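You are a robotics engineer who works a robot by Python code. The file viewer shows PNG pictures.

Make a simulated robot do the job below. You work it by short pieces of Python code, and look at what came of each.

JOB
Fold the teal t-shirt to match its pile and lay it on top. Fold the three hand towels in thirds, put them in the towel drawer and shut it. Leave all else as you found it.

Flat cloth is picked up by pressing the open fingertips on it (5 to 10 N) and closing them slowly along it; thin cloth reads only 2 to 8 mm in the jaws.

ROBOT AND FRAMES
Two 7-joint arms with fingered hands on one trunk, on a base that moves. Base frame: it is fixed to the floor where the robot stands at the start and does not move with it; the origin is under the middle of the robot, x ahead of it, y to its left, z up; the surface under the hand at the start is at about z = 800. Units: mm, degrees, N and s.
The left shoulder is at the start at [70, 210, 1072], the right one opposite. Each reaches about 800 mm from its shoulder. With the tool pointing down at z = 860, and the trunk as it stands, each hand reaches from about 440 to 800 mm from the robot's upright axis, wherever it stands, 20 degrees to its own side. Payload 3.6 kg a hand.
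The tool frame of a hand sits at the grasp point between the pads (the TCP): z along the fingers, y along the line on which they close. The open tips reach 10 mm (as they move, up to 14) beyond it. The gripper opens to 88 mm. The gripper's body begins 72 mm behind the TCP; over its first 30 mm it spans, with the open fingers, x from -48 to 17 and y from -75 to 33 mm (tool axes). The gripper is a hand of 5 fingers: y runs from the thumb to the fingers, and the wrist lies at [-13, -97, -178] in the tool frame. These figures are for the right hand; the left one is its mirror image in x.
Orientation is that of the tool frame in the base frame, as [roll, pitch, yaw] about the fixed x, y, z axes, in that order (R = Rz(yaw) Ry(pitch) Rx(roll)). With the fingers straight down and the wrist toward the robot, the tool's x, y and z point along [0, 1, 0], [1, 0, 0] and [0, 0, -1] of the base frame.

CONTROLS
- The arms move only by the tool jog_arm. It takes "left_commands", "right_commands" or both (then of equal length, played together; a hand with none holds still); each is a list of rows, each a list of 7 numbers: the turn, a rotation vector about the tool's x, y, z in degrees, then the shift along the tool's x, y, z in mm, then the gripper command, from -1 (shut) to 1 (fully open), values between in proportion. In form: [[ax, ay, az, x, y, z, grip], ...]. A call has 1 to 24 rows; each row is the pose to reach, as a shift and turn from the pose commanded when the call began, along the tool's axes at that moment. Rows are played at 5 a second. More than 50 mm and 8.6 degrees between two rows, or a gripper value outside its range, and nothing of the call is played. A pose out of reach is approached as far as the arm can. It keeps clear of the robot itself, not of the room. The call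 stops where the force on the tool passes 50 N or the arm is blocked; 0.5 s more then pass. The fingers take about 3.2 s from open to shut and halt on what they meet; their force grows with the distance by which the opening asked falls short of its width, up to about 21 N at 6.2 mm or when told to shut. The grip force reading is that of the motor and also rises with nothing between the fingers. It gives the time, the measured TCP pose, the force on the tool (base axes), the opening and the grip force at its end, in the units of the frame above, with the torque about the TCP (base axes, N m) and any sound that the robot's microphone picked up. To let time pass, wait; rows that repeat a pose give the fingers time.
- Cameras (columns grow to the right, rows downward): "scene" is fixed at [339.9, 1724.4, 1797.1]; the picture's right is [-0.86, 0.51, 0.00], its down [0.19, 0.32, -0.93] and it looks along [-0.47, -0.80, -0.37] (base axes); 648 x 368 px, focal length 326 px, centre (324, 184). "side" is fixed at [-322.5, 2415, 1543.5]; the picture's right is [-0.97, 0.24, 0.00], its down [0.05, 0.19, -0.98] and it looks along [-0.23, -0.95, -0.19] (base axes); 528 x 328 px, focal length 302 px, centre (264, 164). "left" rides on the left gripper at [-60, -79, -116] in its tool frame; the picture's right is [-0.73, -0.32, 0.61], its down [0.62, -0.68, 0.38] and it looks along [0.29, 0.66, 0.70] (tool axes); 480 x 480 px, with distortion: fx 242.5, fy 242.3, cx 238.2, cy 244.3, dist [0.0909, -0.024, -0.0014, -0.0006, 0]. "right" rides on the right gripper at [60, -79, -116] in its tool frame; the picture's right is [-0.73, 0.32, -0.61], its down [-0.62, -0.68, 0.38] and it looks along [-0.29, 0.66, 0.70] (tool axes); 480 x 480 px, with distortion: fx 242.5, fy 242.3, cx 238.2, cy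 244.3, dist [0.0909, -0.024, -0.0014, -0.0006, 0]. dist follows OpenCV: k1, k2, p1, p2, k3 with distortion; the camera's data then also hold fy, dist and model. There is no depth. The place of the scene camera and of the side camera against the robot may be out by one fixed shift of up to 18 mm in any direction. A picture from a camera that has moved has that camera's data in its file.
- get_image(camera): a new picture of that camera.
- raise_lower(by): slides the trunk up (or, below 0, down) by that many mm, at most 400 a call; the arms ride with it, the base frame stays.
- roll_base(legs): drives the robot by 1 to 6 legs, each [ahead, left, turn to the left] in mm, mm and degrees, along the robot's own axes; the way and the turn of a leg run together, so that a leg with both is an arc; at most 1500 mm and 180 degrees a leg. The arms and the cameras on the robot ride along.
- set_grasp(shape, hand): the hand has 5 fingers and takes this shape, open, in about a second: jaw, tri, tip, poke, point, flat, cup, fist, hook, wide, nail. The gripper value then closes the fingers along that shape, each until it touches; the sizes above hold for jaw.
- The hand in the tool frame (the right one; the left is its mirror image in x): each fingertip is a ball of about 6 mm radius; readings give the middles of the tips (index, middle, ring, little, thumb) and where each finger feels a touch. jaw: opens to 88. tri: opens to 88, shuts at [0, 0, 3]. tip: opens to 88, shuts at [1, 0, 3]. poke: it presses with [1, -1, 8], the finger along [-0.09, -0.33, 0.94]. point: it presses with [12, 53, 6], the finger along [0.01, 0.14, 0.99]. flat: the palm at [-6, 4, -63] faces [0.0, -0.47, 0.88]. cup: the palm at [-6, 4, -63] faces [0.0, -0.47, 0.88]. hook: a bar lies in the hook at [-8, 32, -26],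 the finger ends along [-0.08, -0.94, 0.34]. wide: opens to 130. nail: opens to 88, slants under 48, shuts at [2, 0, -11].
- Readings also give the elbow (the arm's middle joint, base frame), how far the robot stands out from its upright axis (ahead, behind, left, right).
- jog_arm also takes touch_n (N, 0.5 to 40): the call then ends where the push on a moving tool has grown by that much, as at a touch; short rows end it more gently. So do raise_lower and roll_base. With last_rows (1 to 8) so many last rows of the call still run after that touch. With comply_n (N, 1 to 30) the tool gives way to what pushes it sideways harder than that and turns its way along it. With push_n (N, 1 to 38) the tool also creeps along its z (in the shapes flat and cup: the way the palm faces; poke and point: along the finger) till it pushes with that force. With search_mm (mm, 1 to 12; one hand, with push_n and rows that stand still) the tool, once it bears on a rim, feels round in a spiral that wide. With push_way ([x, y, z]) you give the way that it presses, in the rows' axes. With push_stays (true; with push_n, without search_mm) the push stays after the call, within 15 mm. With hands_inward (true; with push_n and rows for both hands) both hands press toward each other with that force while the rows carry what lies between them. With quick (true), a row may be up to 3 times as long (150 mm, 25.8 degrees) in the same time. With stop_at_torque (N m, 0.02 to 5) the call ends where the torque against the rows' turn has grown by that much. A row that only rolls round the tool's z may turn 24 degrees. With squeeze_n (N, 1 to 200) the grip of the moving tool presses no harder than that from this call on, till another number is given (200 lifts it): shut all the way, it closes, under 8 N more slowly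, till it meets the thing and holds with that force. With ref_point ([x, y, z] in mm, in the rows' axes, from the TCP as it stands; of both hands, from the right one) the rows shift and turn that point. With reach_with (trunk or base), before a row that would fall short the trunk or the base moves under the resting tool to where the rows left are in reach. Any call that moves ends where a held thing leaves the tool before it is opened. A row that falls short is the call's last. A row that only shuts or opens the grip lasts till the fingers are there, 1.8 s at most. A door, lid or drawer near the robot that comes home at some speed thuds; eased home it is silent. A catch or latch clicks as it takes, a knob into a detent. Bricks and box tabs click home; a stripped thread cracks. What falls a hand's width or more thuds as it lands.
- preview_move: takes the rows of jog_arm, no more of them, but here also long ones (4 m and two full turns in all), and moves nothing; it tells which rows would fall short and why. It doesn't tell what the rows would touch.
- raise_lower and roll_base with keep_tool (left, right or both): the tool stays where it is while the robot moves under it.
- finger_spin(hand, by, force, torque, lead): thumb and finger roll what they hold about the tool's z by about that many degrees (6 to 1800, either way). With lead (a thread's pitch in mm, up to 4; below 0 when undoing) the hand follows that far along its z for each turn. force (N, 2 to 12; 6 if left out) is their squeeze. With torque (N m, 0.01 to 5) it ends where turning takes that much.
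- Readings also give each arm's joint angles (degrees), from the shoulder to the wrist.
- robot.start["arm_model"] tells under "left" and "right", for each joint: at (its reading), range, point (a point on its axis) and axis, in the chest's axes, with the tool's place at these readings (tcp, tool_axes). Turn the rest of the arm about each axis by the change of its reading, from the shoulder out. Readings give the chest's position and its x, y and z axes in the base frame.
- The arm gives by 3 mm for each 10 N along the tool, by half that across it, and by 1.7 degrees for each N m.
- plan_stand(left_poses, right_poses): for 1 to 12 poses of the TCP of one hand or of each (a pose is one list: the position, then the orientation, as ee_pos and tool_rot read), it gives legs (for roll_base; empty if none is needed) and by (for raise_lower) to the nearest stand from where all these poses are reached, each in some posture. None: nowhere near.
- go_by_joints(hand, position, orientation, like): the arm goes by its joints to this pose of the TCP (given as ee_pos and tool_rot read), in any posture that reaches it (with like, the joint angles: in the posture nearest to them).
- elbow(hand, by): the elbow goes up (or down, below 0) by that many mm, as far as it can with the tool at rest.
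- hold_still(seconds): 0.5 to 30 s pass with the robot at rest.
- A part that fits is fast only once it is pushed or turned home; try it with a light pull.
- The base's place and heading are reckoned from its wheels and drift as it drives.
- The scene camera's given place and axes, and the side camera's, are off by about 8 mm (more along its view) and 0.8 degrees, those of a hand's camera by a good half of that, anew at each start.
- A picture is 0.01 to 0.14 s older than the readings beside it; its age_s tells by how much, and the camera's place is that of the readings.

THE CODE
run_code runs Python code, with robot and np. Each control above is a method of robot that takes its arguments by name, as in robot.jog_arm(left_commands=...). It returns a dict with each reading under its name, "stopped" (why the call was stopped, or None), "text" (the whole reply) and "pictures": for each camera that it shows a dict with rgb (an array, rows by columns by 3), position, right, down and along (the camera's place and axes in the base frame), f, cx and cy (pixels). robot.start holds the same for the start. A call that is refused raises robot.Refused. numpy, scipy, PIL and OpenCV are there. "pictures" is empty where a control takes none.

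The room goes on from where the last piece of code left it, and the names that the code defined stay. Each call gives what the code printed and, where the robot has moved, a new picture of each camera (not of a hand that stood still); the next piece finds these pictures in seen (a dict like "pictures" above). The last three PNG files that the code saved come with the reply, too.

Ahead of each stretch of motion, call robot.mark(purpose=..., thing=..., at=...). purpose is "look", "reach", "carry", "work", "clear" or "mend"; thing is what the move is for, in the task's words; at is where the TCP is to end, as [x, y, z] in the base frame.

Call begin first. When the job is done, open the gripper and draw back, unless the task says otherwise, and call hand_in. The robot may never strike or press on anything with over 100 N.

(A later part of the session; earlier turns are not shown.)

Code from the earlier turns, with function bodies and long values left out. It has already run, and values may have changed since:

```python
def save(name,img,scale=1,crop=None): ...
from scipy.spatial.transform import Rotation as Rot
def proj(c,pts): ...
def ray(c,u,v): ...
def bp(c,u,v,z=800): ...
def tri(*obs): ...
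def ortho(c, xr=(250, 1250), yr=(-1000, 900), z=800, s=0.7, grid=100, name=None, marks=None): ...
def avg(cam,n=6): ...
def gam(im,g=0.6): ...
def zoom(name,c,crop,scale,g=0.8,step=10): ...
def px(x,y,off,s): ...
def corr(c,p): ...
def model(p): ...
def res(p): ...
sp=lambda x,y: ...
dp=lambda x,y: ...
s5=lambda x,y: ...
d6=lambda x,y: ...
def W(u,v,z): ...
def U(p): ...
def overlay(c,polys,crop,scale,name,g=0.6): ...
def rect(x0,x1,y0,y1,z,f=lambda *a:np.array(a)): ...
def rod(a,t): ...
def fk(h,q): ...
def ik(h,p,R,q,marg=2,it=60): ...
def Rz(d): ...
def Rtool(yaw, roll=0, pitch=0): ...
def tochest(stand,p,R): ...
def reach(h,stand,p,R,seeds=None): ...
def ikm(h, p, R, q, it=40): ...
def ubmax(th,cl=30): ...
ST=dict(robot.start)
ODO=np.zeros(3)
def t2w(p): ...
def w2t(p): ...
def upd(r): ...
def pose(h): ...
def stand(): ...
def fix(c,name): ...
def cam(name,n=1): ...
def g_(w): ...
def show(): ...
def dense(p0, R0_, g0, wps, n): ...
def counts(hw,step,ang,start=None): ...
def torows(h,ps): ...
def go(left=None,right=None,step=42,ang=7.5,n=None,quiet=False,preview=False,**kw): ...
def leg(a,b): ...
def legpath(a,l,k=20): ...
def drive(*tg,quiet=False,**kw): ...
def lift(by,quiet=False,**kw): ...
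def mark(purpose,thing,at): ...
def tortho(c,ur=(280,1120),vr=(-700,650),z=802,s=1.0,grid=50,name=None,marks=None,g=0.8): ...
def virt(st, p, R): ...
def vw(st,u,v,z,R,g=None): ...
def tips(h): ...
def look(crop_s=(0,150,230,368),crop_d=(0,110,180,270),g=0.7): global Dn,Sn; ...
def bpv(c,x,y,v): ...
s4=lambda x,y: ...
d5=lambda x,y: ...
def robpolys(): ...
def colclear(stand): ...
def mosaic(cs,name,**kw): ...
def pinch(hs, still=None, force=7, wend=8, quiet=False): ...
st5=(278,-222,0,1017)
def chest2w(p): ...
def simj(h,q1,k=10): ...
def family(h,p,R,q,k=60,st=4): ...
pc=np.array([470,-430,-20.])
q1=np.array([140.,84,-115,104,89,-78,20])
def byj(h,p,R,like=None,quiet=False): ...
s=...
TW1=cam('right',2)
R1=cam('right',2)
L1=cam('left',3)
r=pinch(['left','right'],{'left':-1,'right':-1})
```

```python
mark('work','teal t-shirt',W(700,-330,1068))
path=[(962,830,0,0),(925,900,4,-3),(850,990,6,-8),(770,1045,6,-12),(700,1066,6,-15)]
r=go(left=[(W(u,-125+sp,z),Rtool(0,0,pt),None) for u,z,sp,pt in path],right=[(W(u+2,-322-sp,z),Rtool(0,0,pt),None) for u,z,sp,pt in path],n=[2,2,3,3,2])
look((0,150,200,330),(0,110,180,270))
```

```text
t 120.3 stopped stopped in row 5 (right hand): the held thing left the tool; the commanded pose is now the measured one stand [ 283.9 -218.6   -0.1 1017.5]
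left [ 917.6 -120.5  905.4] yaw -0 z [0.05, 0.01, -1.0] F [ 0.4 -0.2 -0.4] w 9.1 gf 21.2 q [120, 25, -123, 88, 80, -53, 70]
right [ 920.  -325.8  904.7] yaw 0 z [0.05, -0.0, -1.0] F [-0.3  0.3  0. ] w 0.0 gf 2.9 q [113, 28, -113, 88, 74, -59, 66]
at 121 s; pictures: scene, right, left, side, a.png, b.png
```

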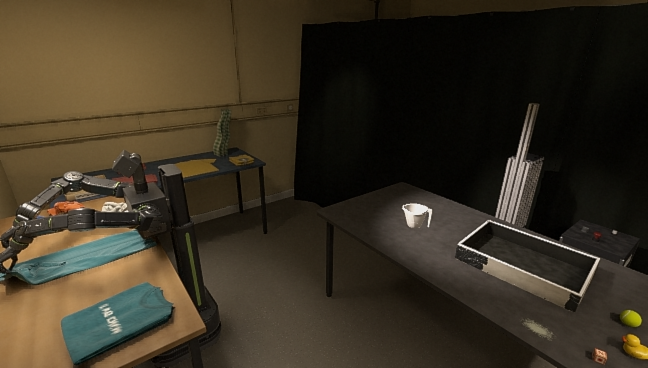

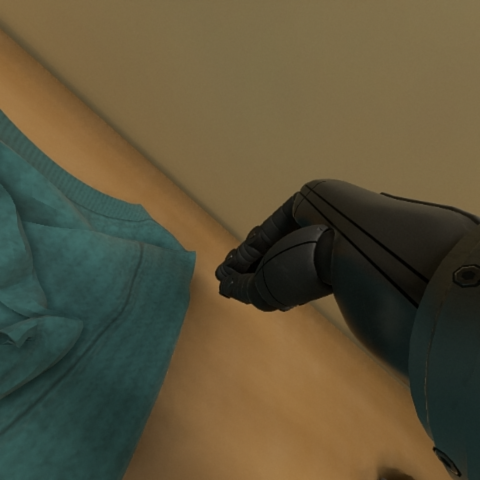

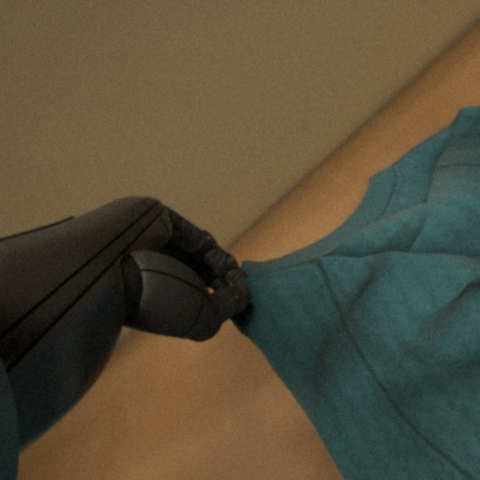

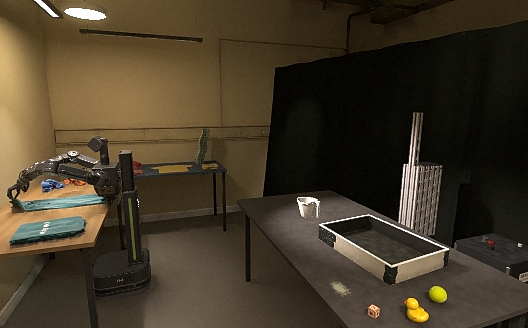

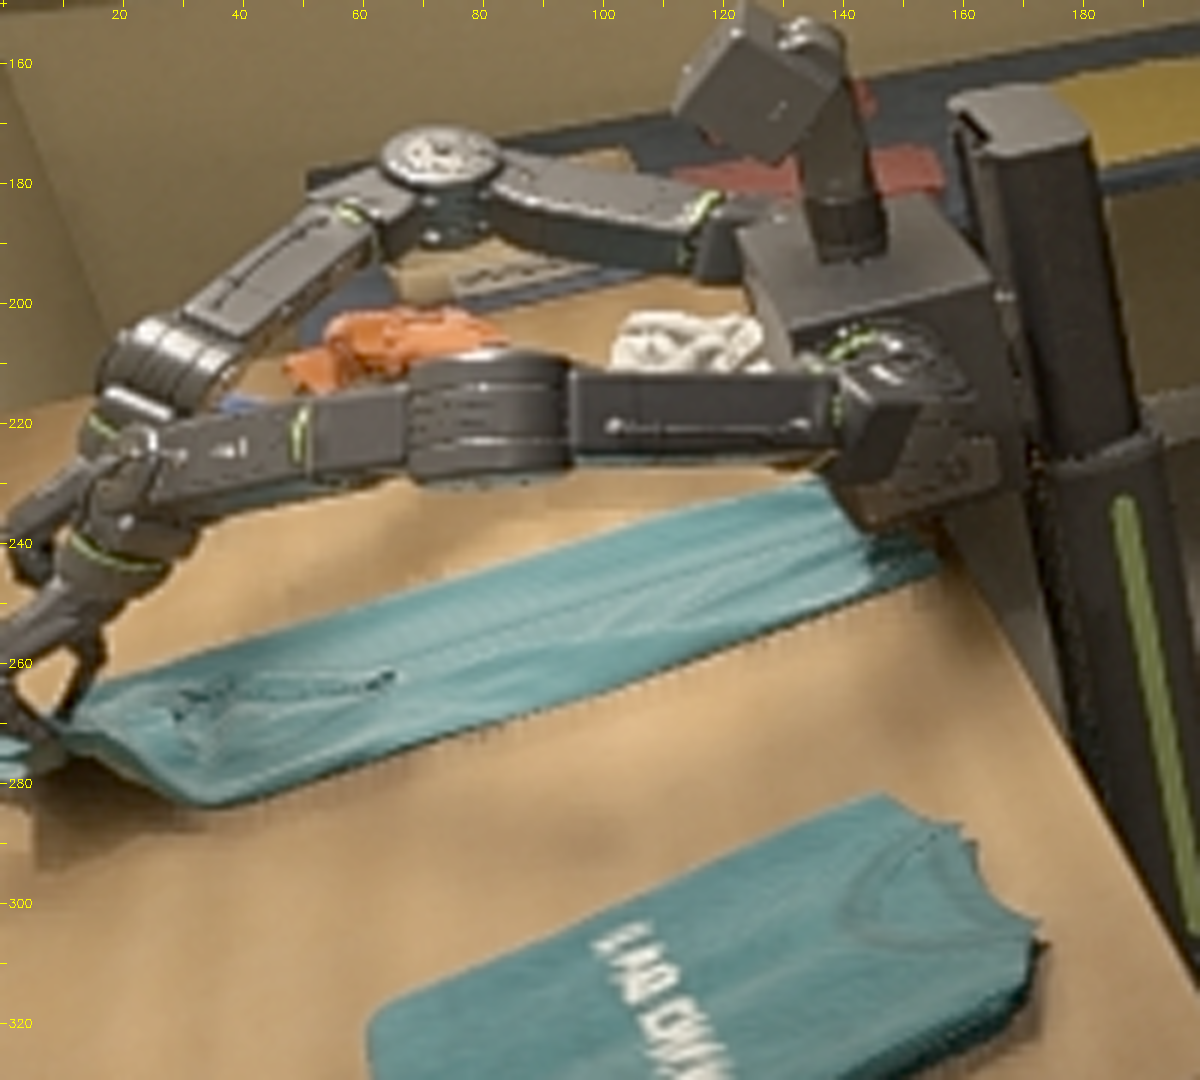

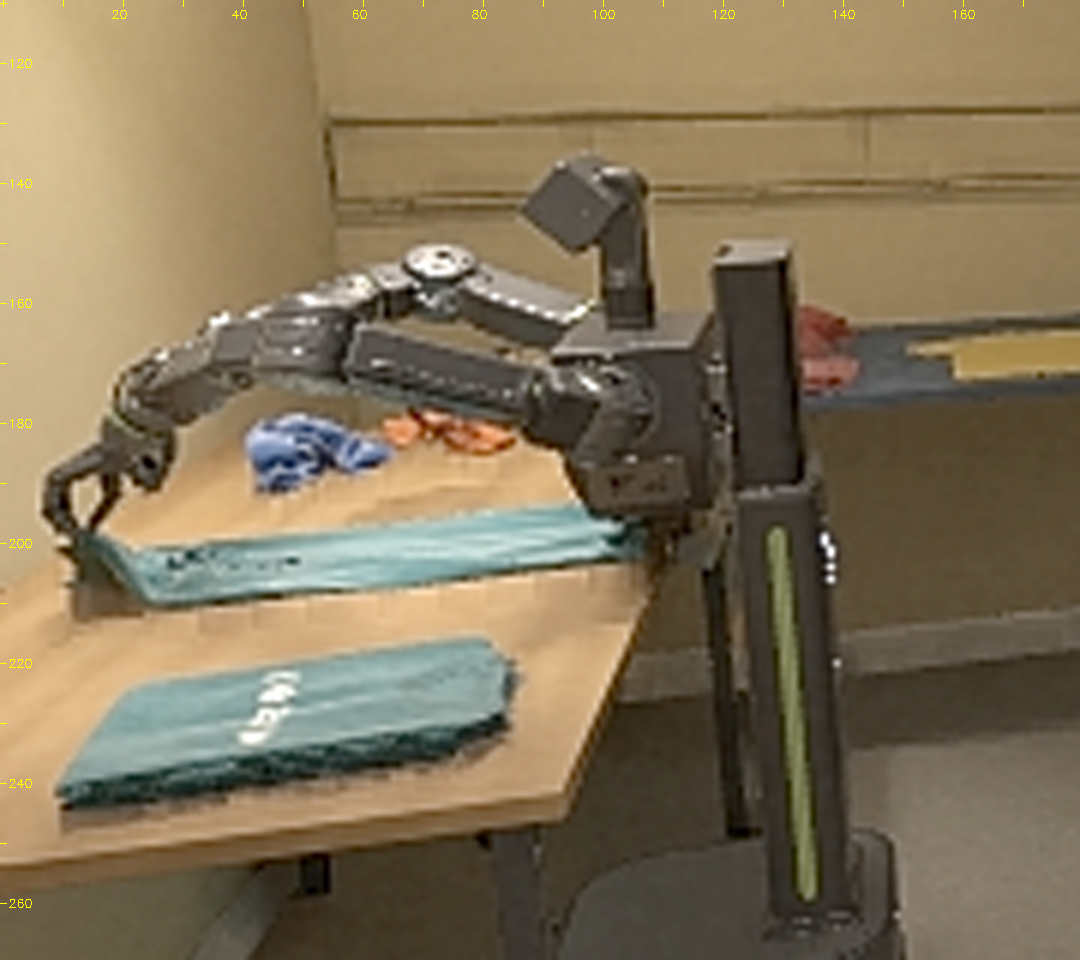

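```python
mark('mend','teal t-shirt',W(968,-318,850))
go(left=[(W(962,-125,824),Rtool(0),None)],right=[(W(962,-320,860),Rtool(0),g_(62))],n=[8])
R1=cam('right',2)
print(U(tips('right')))
tortho(R1,ur=(820,1100),vr=(-420,-20),z=808,s=2.5,name='c.png',marks=list(U(tips('right')))+list(U(tips('left'))));
```

```text
t 123.5 stopped None stand [ 283.9 -218.6   -0.1 1017.7]
left [ 961.9 -125.   823.4] yaw 0 z [0.0, 0.0, -1.0] F [ 0.2 -0.4  0.1] w 4.6 gf 21.0 q [108, 18, -124, 72, 81, -47, 64]
right [ 962.1 -320.5  859.6] yaw 0 z [-0.0, -0.0, -1.0] F [-0.6  0.3  0.6] w 59.0 gf 0.1 q [105, 22, -112, 72, 77, -56, 58]
[[ 998.3 -315.2  856.4]
 [ 999.2 -329.   856.8]
 [ 999.6 -344.2  858.9]
 [1000.1 -356.4  870.4]
 [ 924.9 -320.5  857.3]]
at 124 s; pictures: scene, right, left, side, c.png
```

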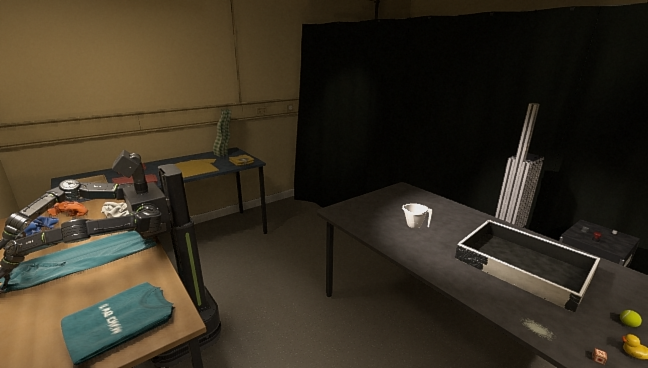

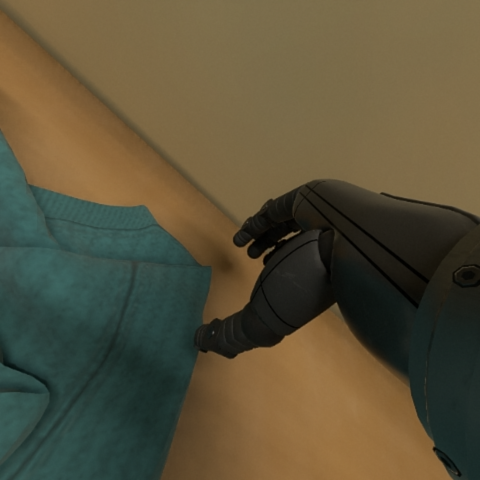

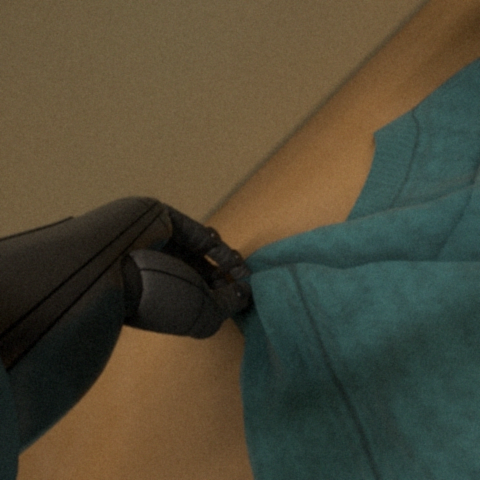

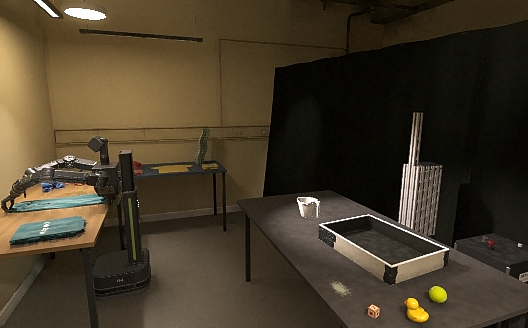

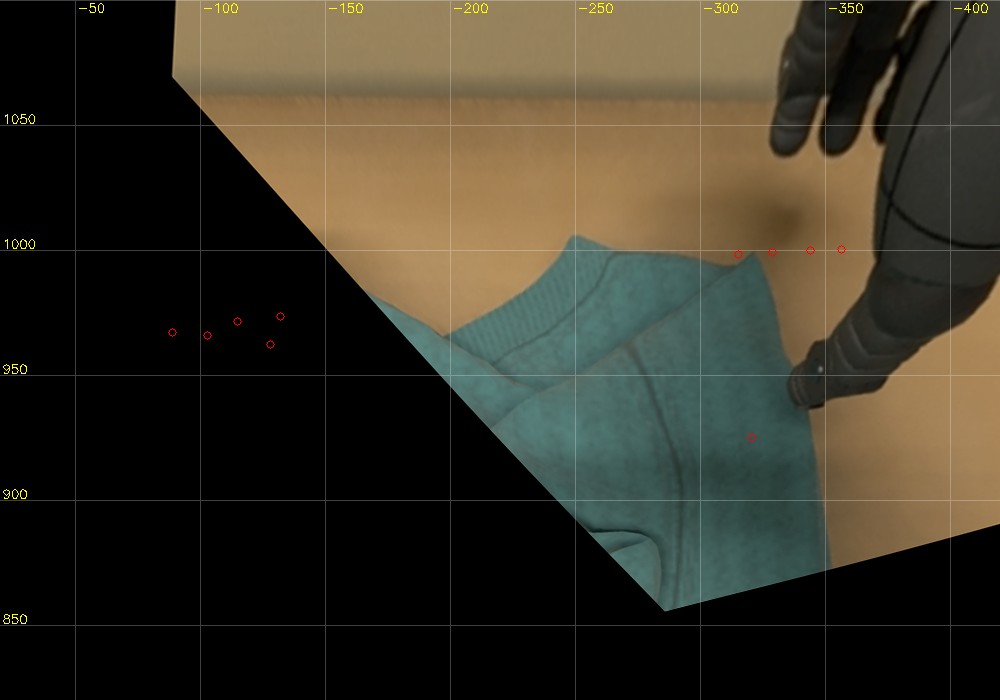

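```python
mark('mend','teal t-shirt',W(950,-303,812))
go(right=[(W(953,-304,835),Rtool(14),g_(62)),(W(953,-304,819),None,None)],n=[3,2],quiet=True)
r=pinch(['right'],{'right':0})
print(ST['left_fingertips'],ST['right_fingertips'])
R1=cam('right',2);L1=cam('left',4)
save('a.png',gam(L1['rgb'],0.55),5,(140,190,340,380));save('b.png',gam(R1['rgb'],0.55),5,(140,190,340,380))
```

```text
pressed {'right': ([952.9, -303.5, 812.6], 2.9)}
t 133.2 stopped None stand [ 283.9 -218.6   -0.1 1018.1]
left [ 961.7 -125.1  823.5] yaw 0 z [0.0, 0.0, -1.0] F [-0.3  0.3  0.3] w 4.6 gf 21.5 q [107, 18, -124, 72, 81, -47, 64]
right [ 953.6 -303.6  811.4] yaw 14 z [0.01, 0.0, -1.0] F [-0.3  0.   6.6] w 11.6 gf 20.7 q [99, 23, -112, 73, 77, -46, 46]
[[-7.3, 11.4, 4.6], [10.0, 9.6, 3.2], [22.1, 3.8, -0.1], [36.0, 5.0, -10.2], [-3.2, 0.2, -0.4]] [[4.8, 11.5, 3.1], [-9.2, 11.5, 2.8], [-23.5, 11.2, 0.0], [-35.5, 9.4, -10.0], [1.3, -3.3, -0.4]]
at 133 s; pictures: scene, right, side, a.png, b.png
```

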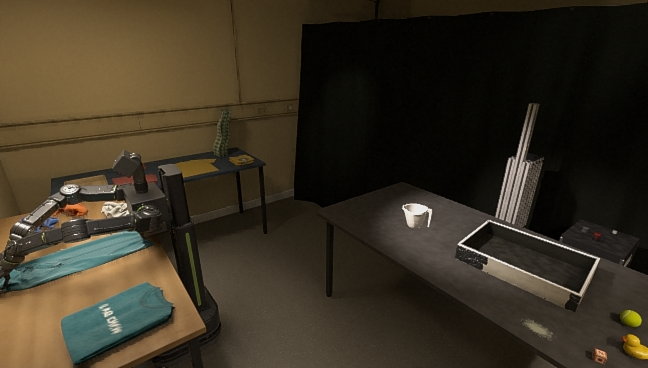

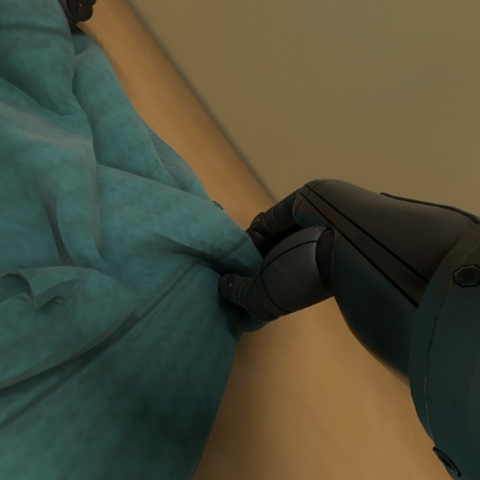

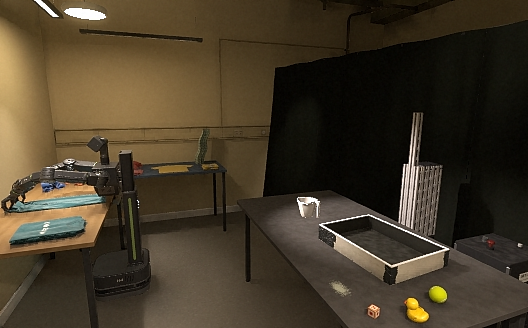

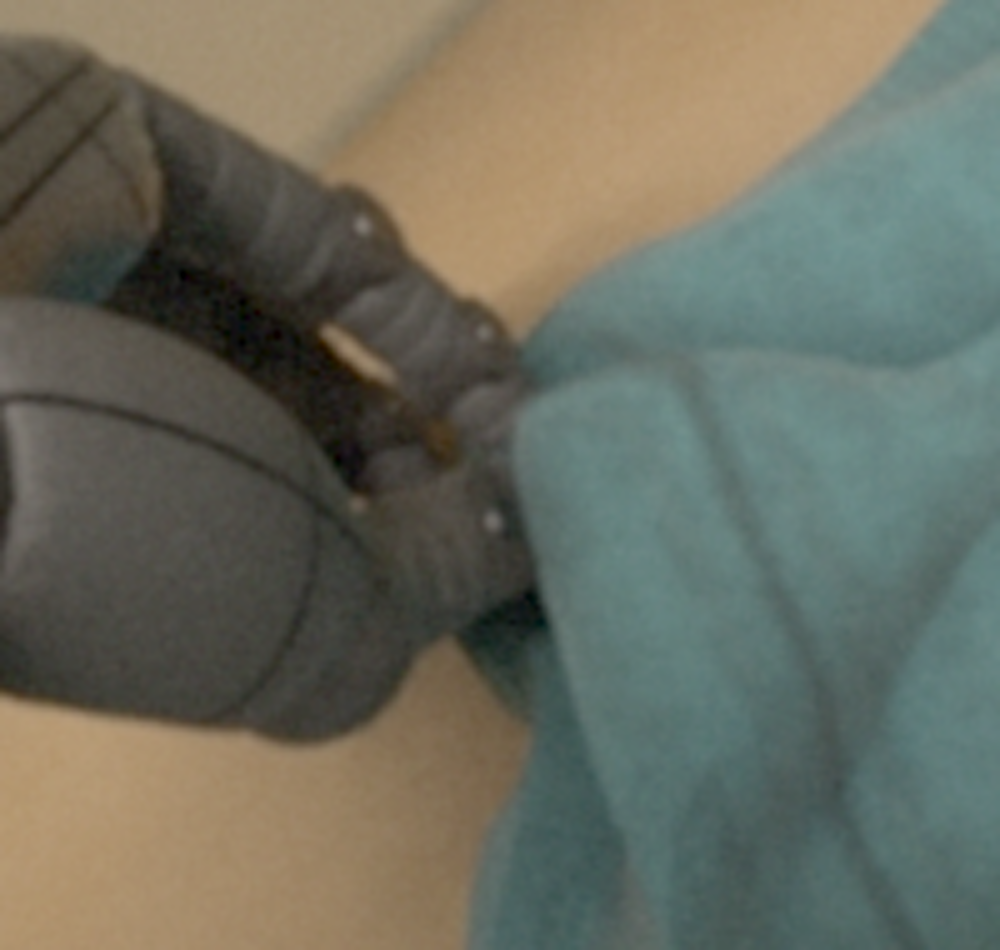

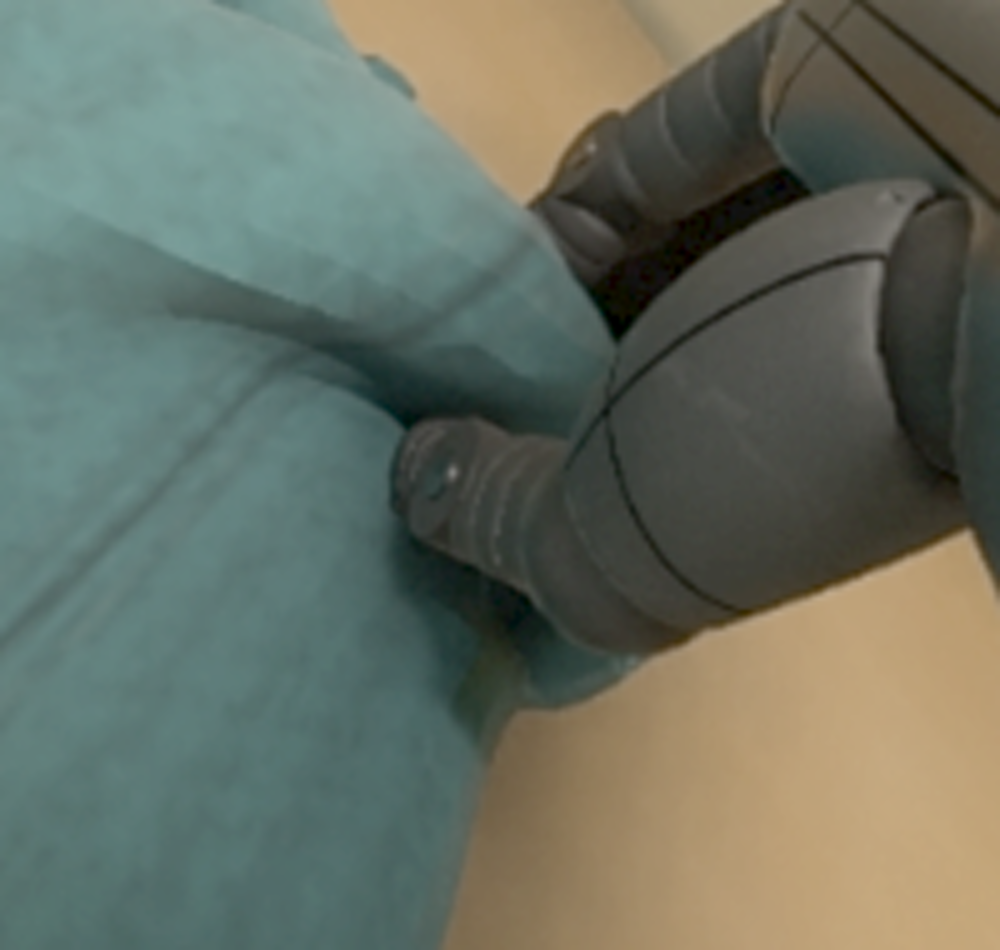

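```python
mark('mend','teal t-shirt',W(958,-120,812))
go(left=[(W(964,-124,828),None,None),(W(970,-116,826),None,None)],right=[(W(954,-308,828),None,None),(W(954,-330,828),Rtool(0),None)],n=[2,3],quiet=True)
go(left=[(W(966,-118,836),None,g_(30)),(W(958,-120,850),None,g_(62))],n=[2,4])
R1=cam('right',2);L1=cam('left',3)
print(U(tips('left')))
tortho(R1,ur=(820,1100),vr=(-420,-20),z=810,s=2.5,name='c.png',marks=list(U(tips('right')))+list(U(tips('left'))));tortho(L1,ur=(820,1100),vr=(-420,-20),z=810,s=2.5,name='b.png',marks=list(U(tips('right')))+list(U(tips('left'))),g=0.6);
```

```text
t 137.4 stopped None stand [ 283.9 -218.6   -0.1 1018.1]
left [ 958.  -119.4  850.2] yaw 0 z [0.0, -0.0, -1.0] F [-0.3 -0.6 -0.6] w 62.1 gf 0.1 q [110, 20, -122, 74, 82, -50, 62]
right [ 953.9 -329.4  824.6] yaw -0 z [-0.01, -0.0, -1.0] F [-0.6  0.5 -0.1] w 7.2 gf 21.0 q [102, 24, -112, 75, 73, -54, 61]
[[ 995.1 -124.4  846.7]
 [ 995.6 -110.4  848. ]
 [ 995.1  -96.2  850.6]
 [ 995.4  -83.9  860.8]
 [ 921.6 -119.2  847.2]]
at 137 s; pictures: scene, right, left, side, c.png, b.png
```

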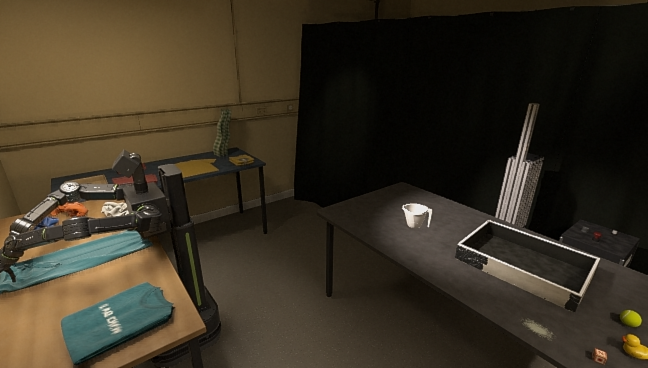

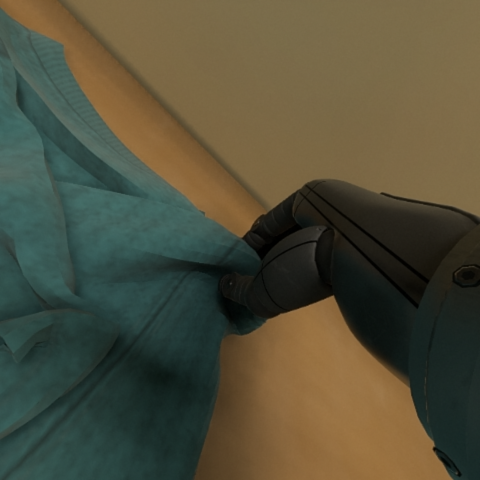

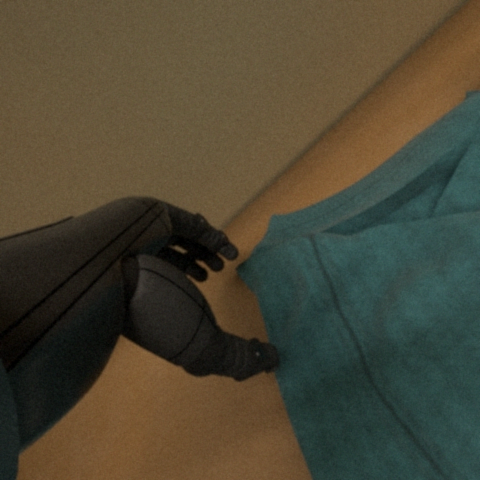

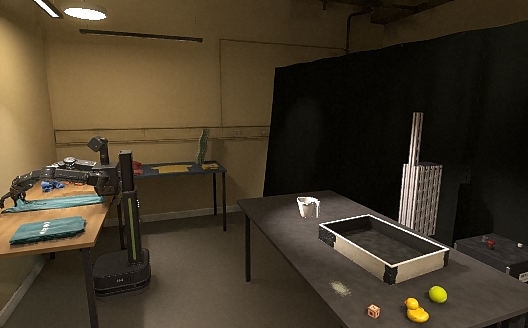

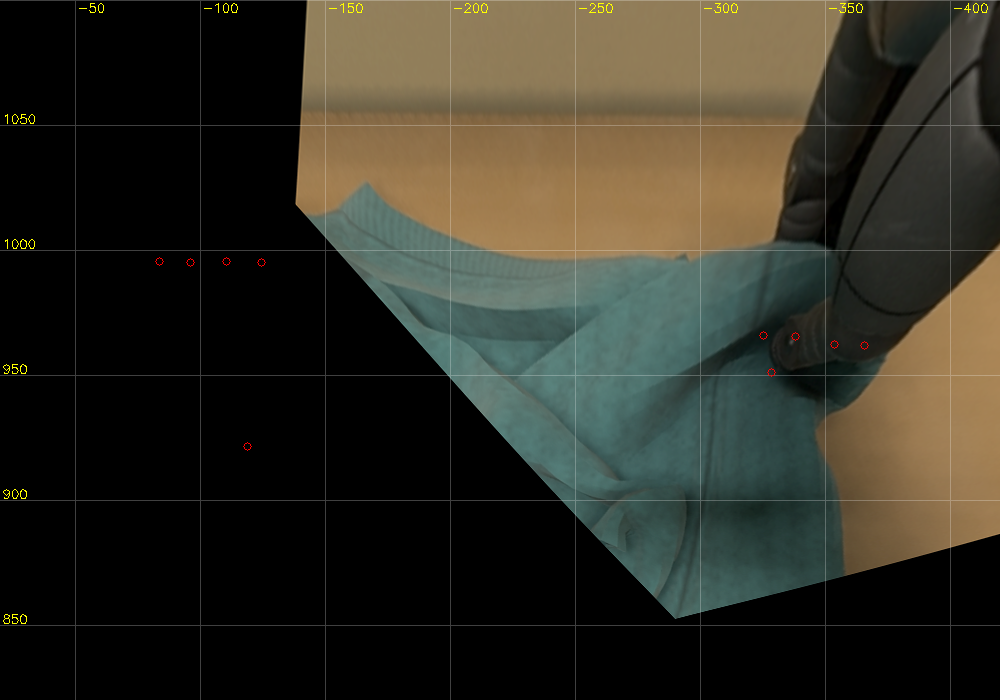

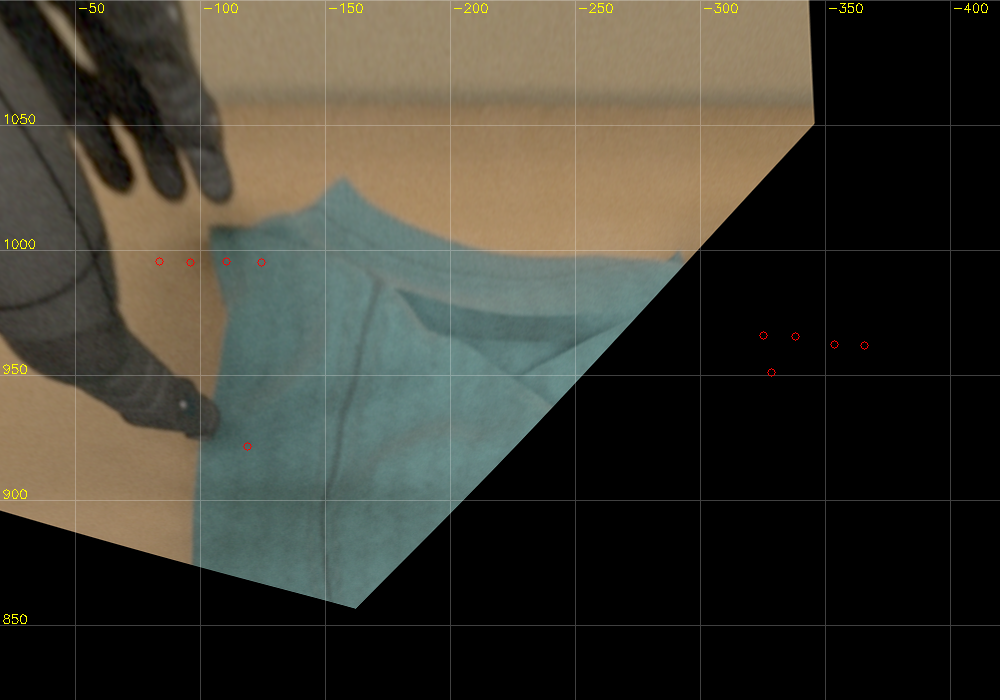

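```python
go(left=[(W(956,-130,819),None,None)],n=[3],quiet=True)
r=pinch(['left'],{'left':0})
if ST['left_gripper_width']>8:
    mark('work','teal t-shirt',W(700,-330,1040))
    path=[(945,835,0,0),(895,905,2,-3),(830,975,4,-8),(760,1022,4,-12),(700,1040,4,-15)]
    r=go(left=[(W(u,-128+sp,z),Rtool(0,0,pt),None) for u,z,sp,pt in path],right=[(W(u,-327-sp,z),Rtool(0,0,pt),None) for u,z,sp,pt in path],n=[2,3,3,3,2])
look((0,150,200,330),(0,110,180,270))
```

```text
pressed {'left': ([955.6, -130.3, 813.3], 4.9)}
t 145.2 stopped None stand [ 283.9 -218.6   -0.1 1017.3]
left [ 956.  -131.2  812.6] yaw 0 z [0.01, -0.0, -1.0] F [ 0.1 -0.5  7.3] w 9.7 gf 21.2 q [107, 18, -125, 74, 78, -46, 67]
right [ 953.1 -330.1  825.2] yaw -0 z [-0.01, -0.0, -1.0] F [-0.   0.5  0.4] w 7.2 gf 20.6 q [102, 24, -112, 75, 73, -54, 61]
t 148.8 stopped None stand [ 284.  -218.6   -0.1 1017.7]
left [ 701.4 -122.9 1038.2] yaw -0 z [0.25, -0.0, -0.97] F [ 0.6 -0.3 -0.9] w 5.2 gf 20.6 q [152, 40, -114, 134, 84, -72, 93]
right [ 700.  -331.8 1038.5] yaw -0 z [0.26, 0.0, -0.97] F [ 0.   1.  -0.4] w 6.8 gf 20.7 q [151, 44, -112, 136, 82, -74, 92]
at 149 s; pictures: scene, right, left, side, a.png, b.png
```

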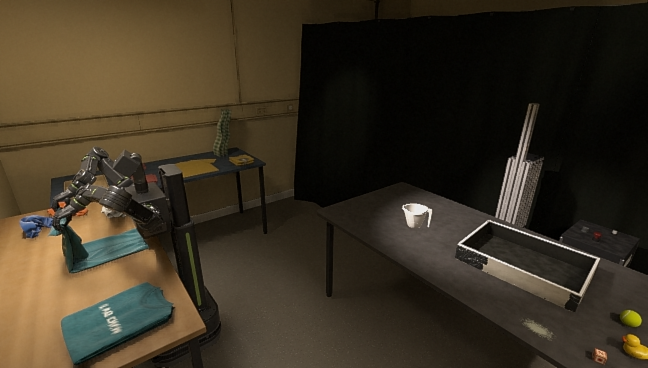

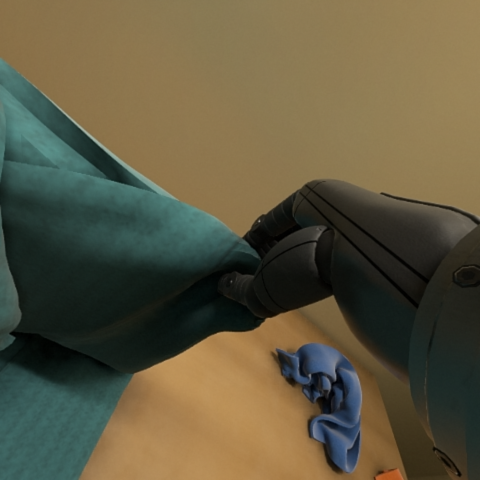

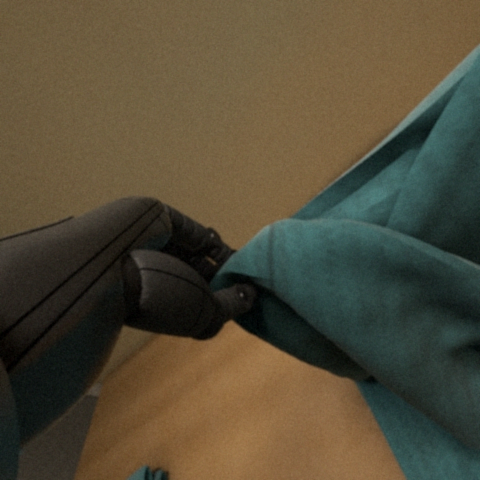

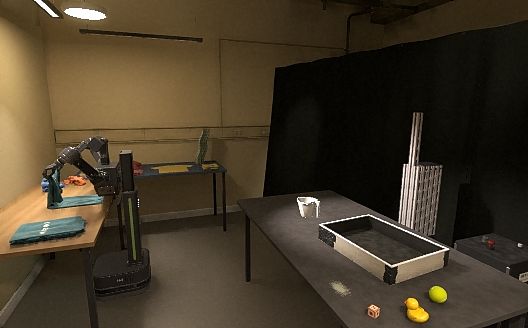

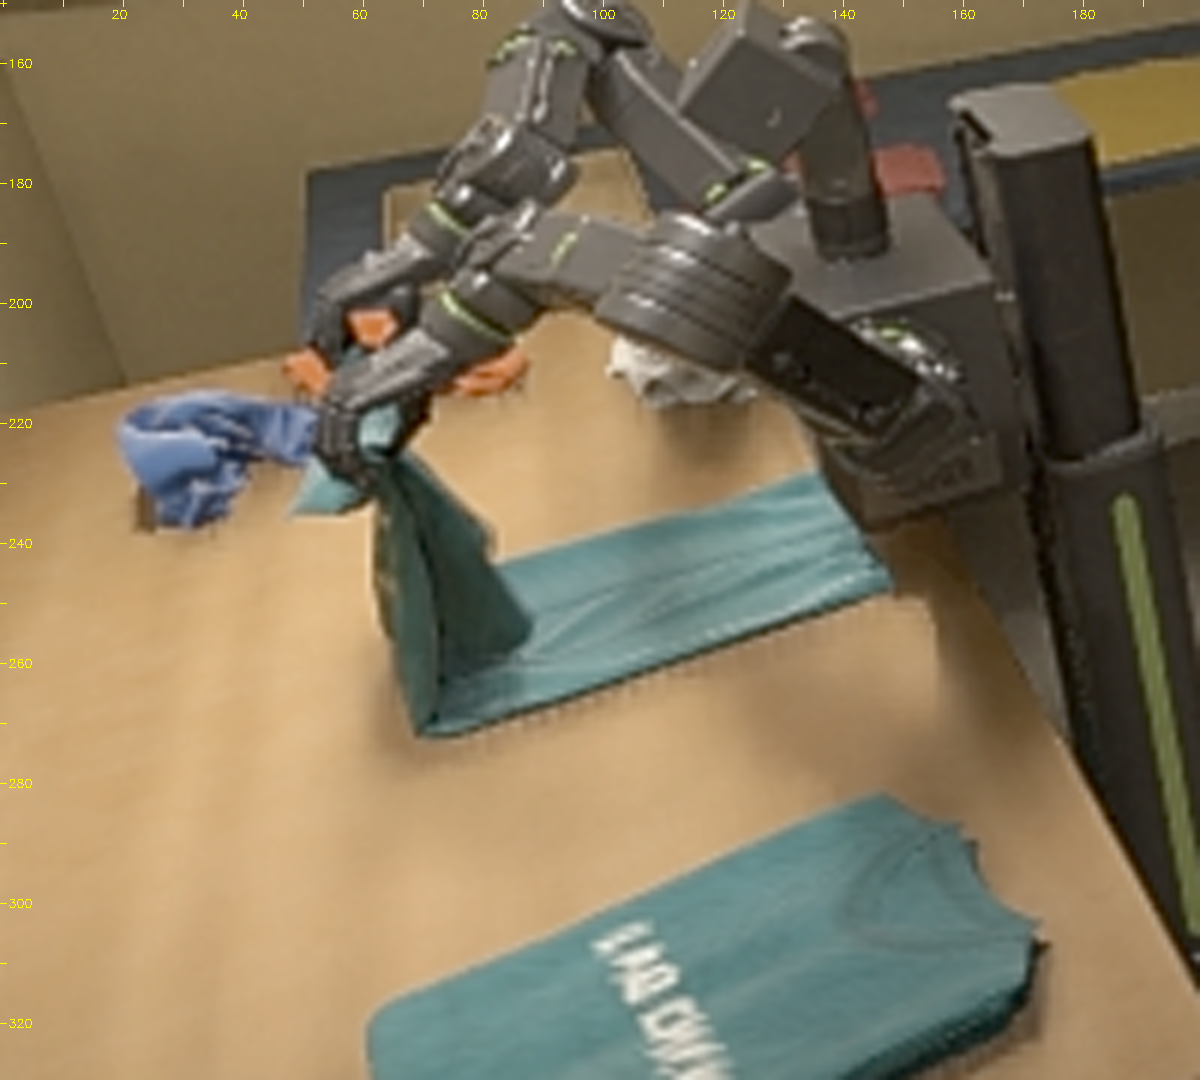

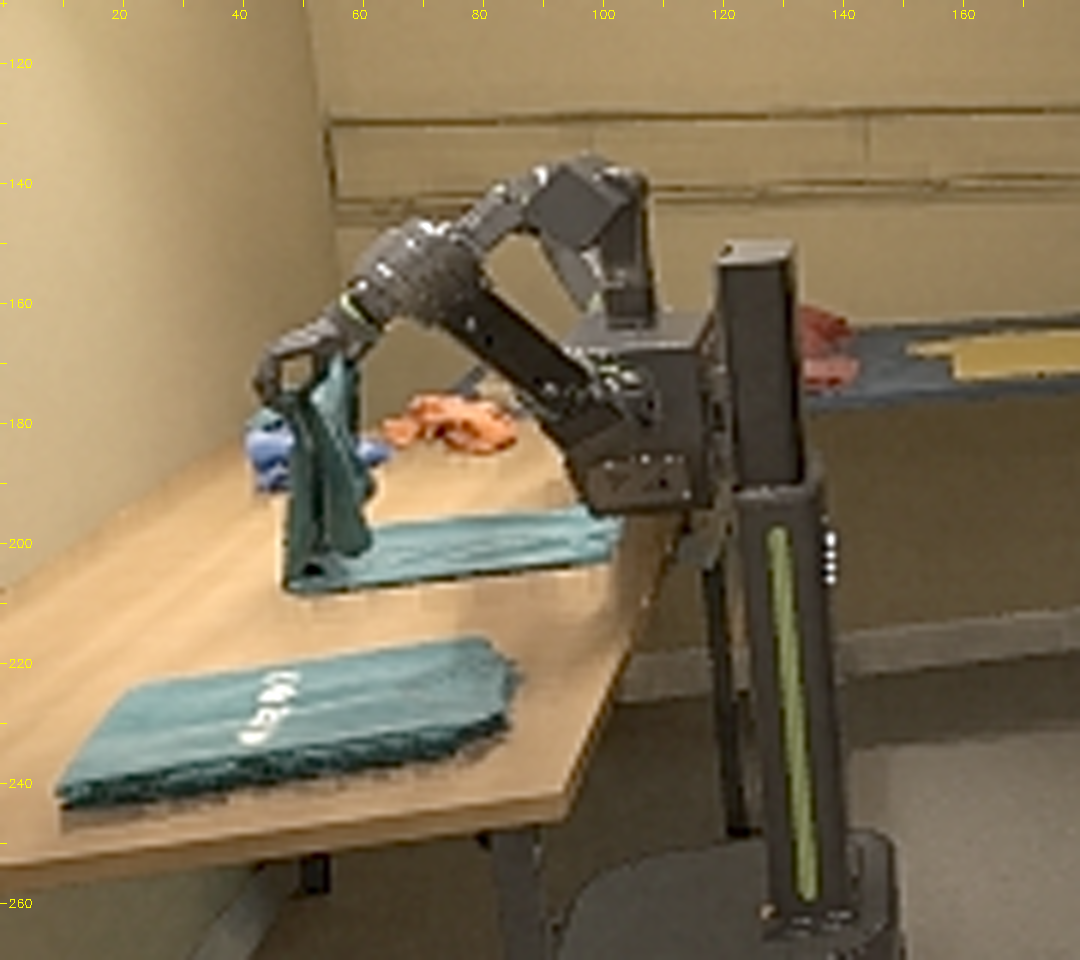

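```python
mark('work','teal t-shirt',W(460,-340,845))
r=drive((20,-232,0),keep_tool='both')
look((0,150,200,330),(0,110,180,270));tortho(Sn,vr=(-600,300),z=808,s=1.2,name='c.png',marks=[U(pose('right')[0]),U(pose('left')[0])]);
```

```text
t 155.8 stopped None stand [  13.8 -233.9   -0.2 1018. ]
left [ 696.9 -126.6 1038. ] yaw -0 z [0.25, 0.0, -0.97] F [ 0.5 -0.3  0. ] w 3.9 gf 21.3 q [126, 23, -118, 76, 82, -54, 58]
right [ 694.9 -334.2 1038.1] yaw -0 z [0.26, 0.0, -0.97] F [-1.1  0.6 -0.3] w 6.8 gf 21.1 q [125, 22, -116, 76, 80, -55, 60]
at 156 s; pictures: scene, right, left, side, a.png, b.png, c.png
```

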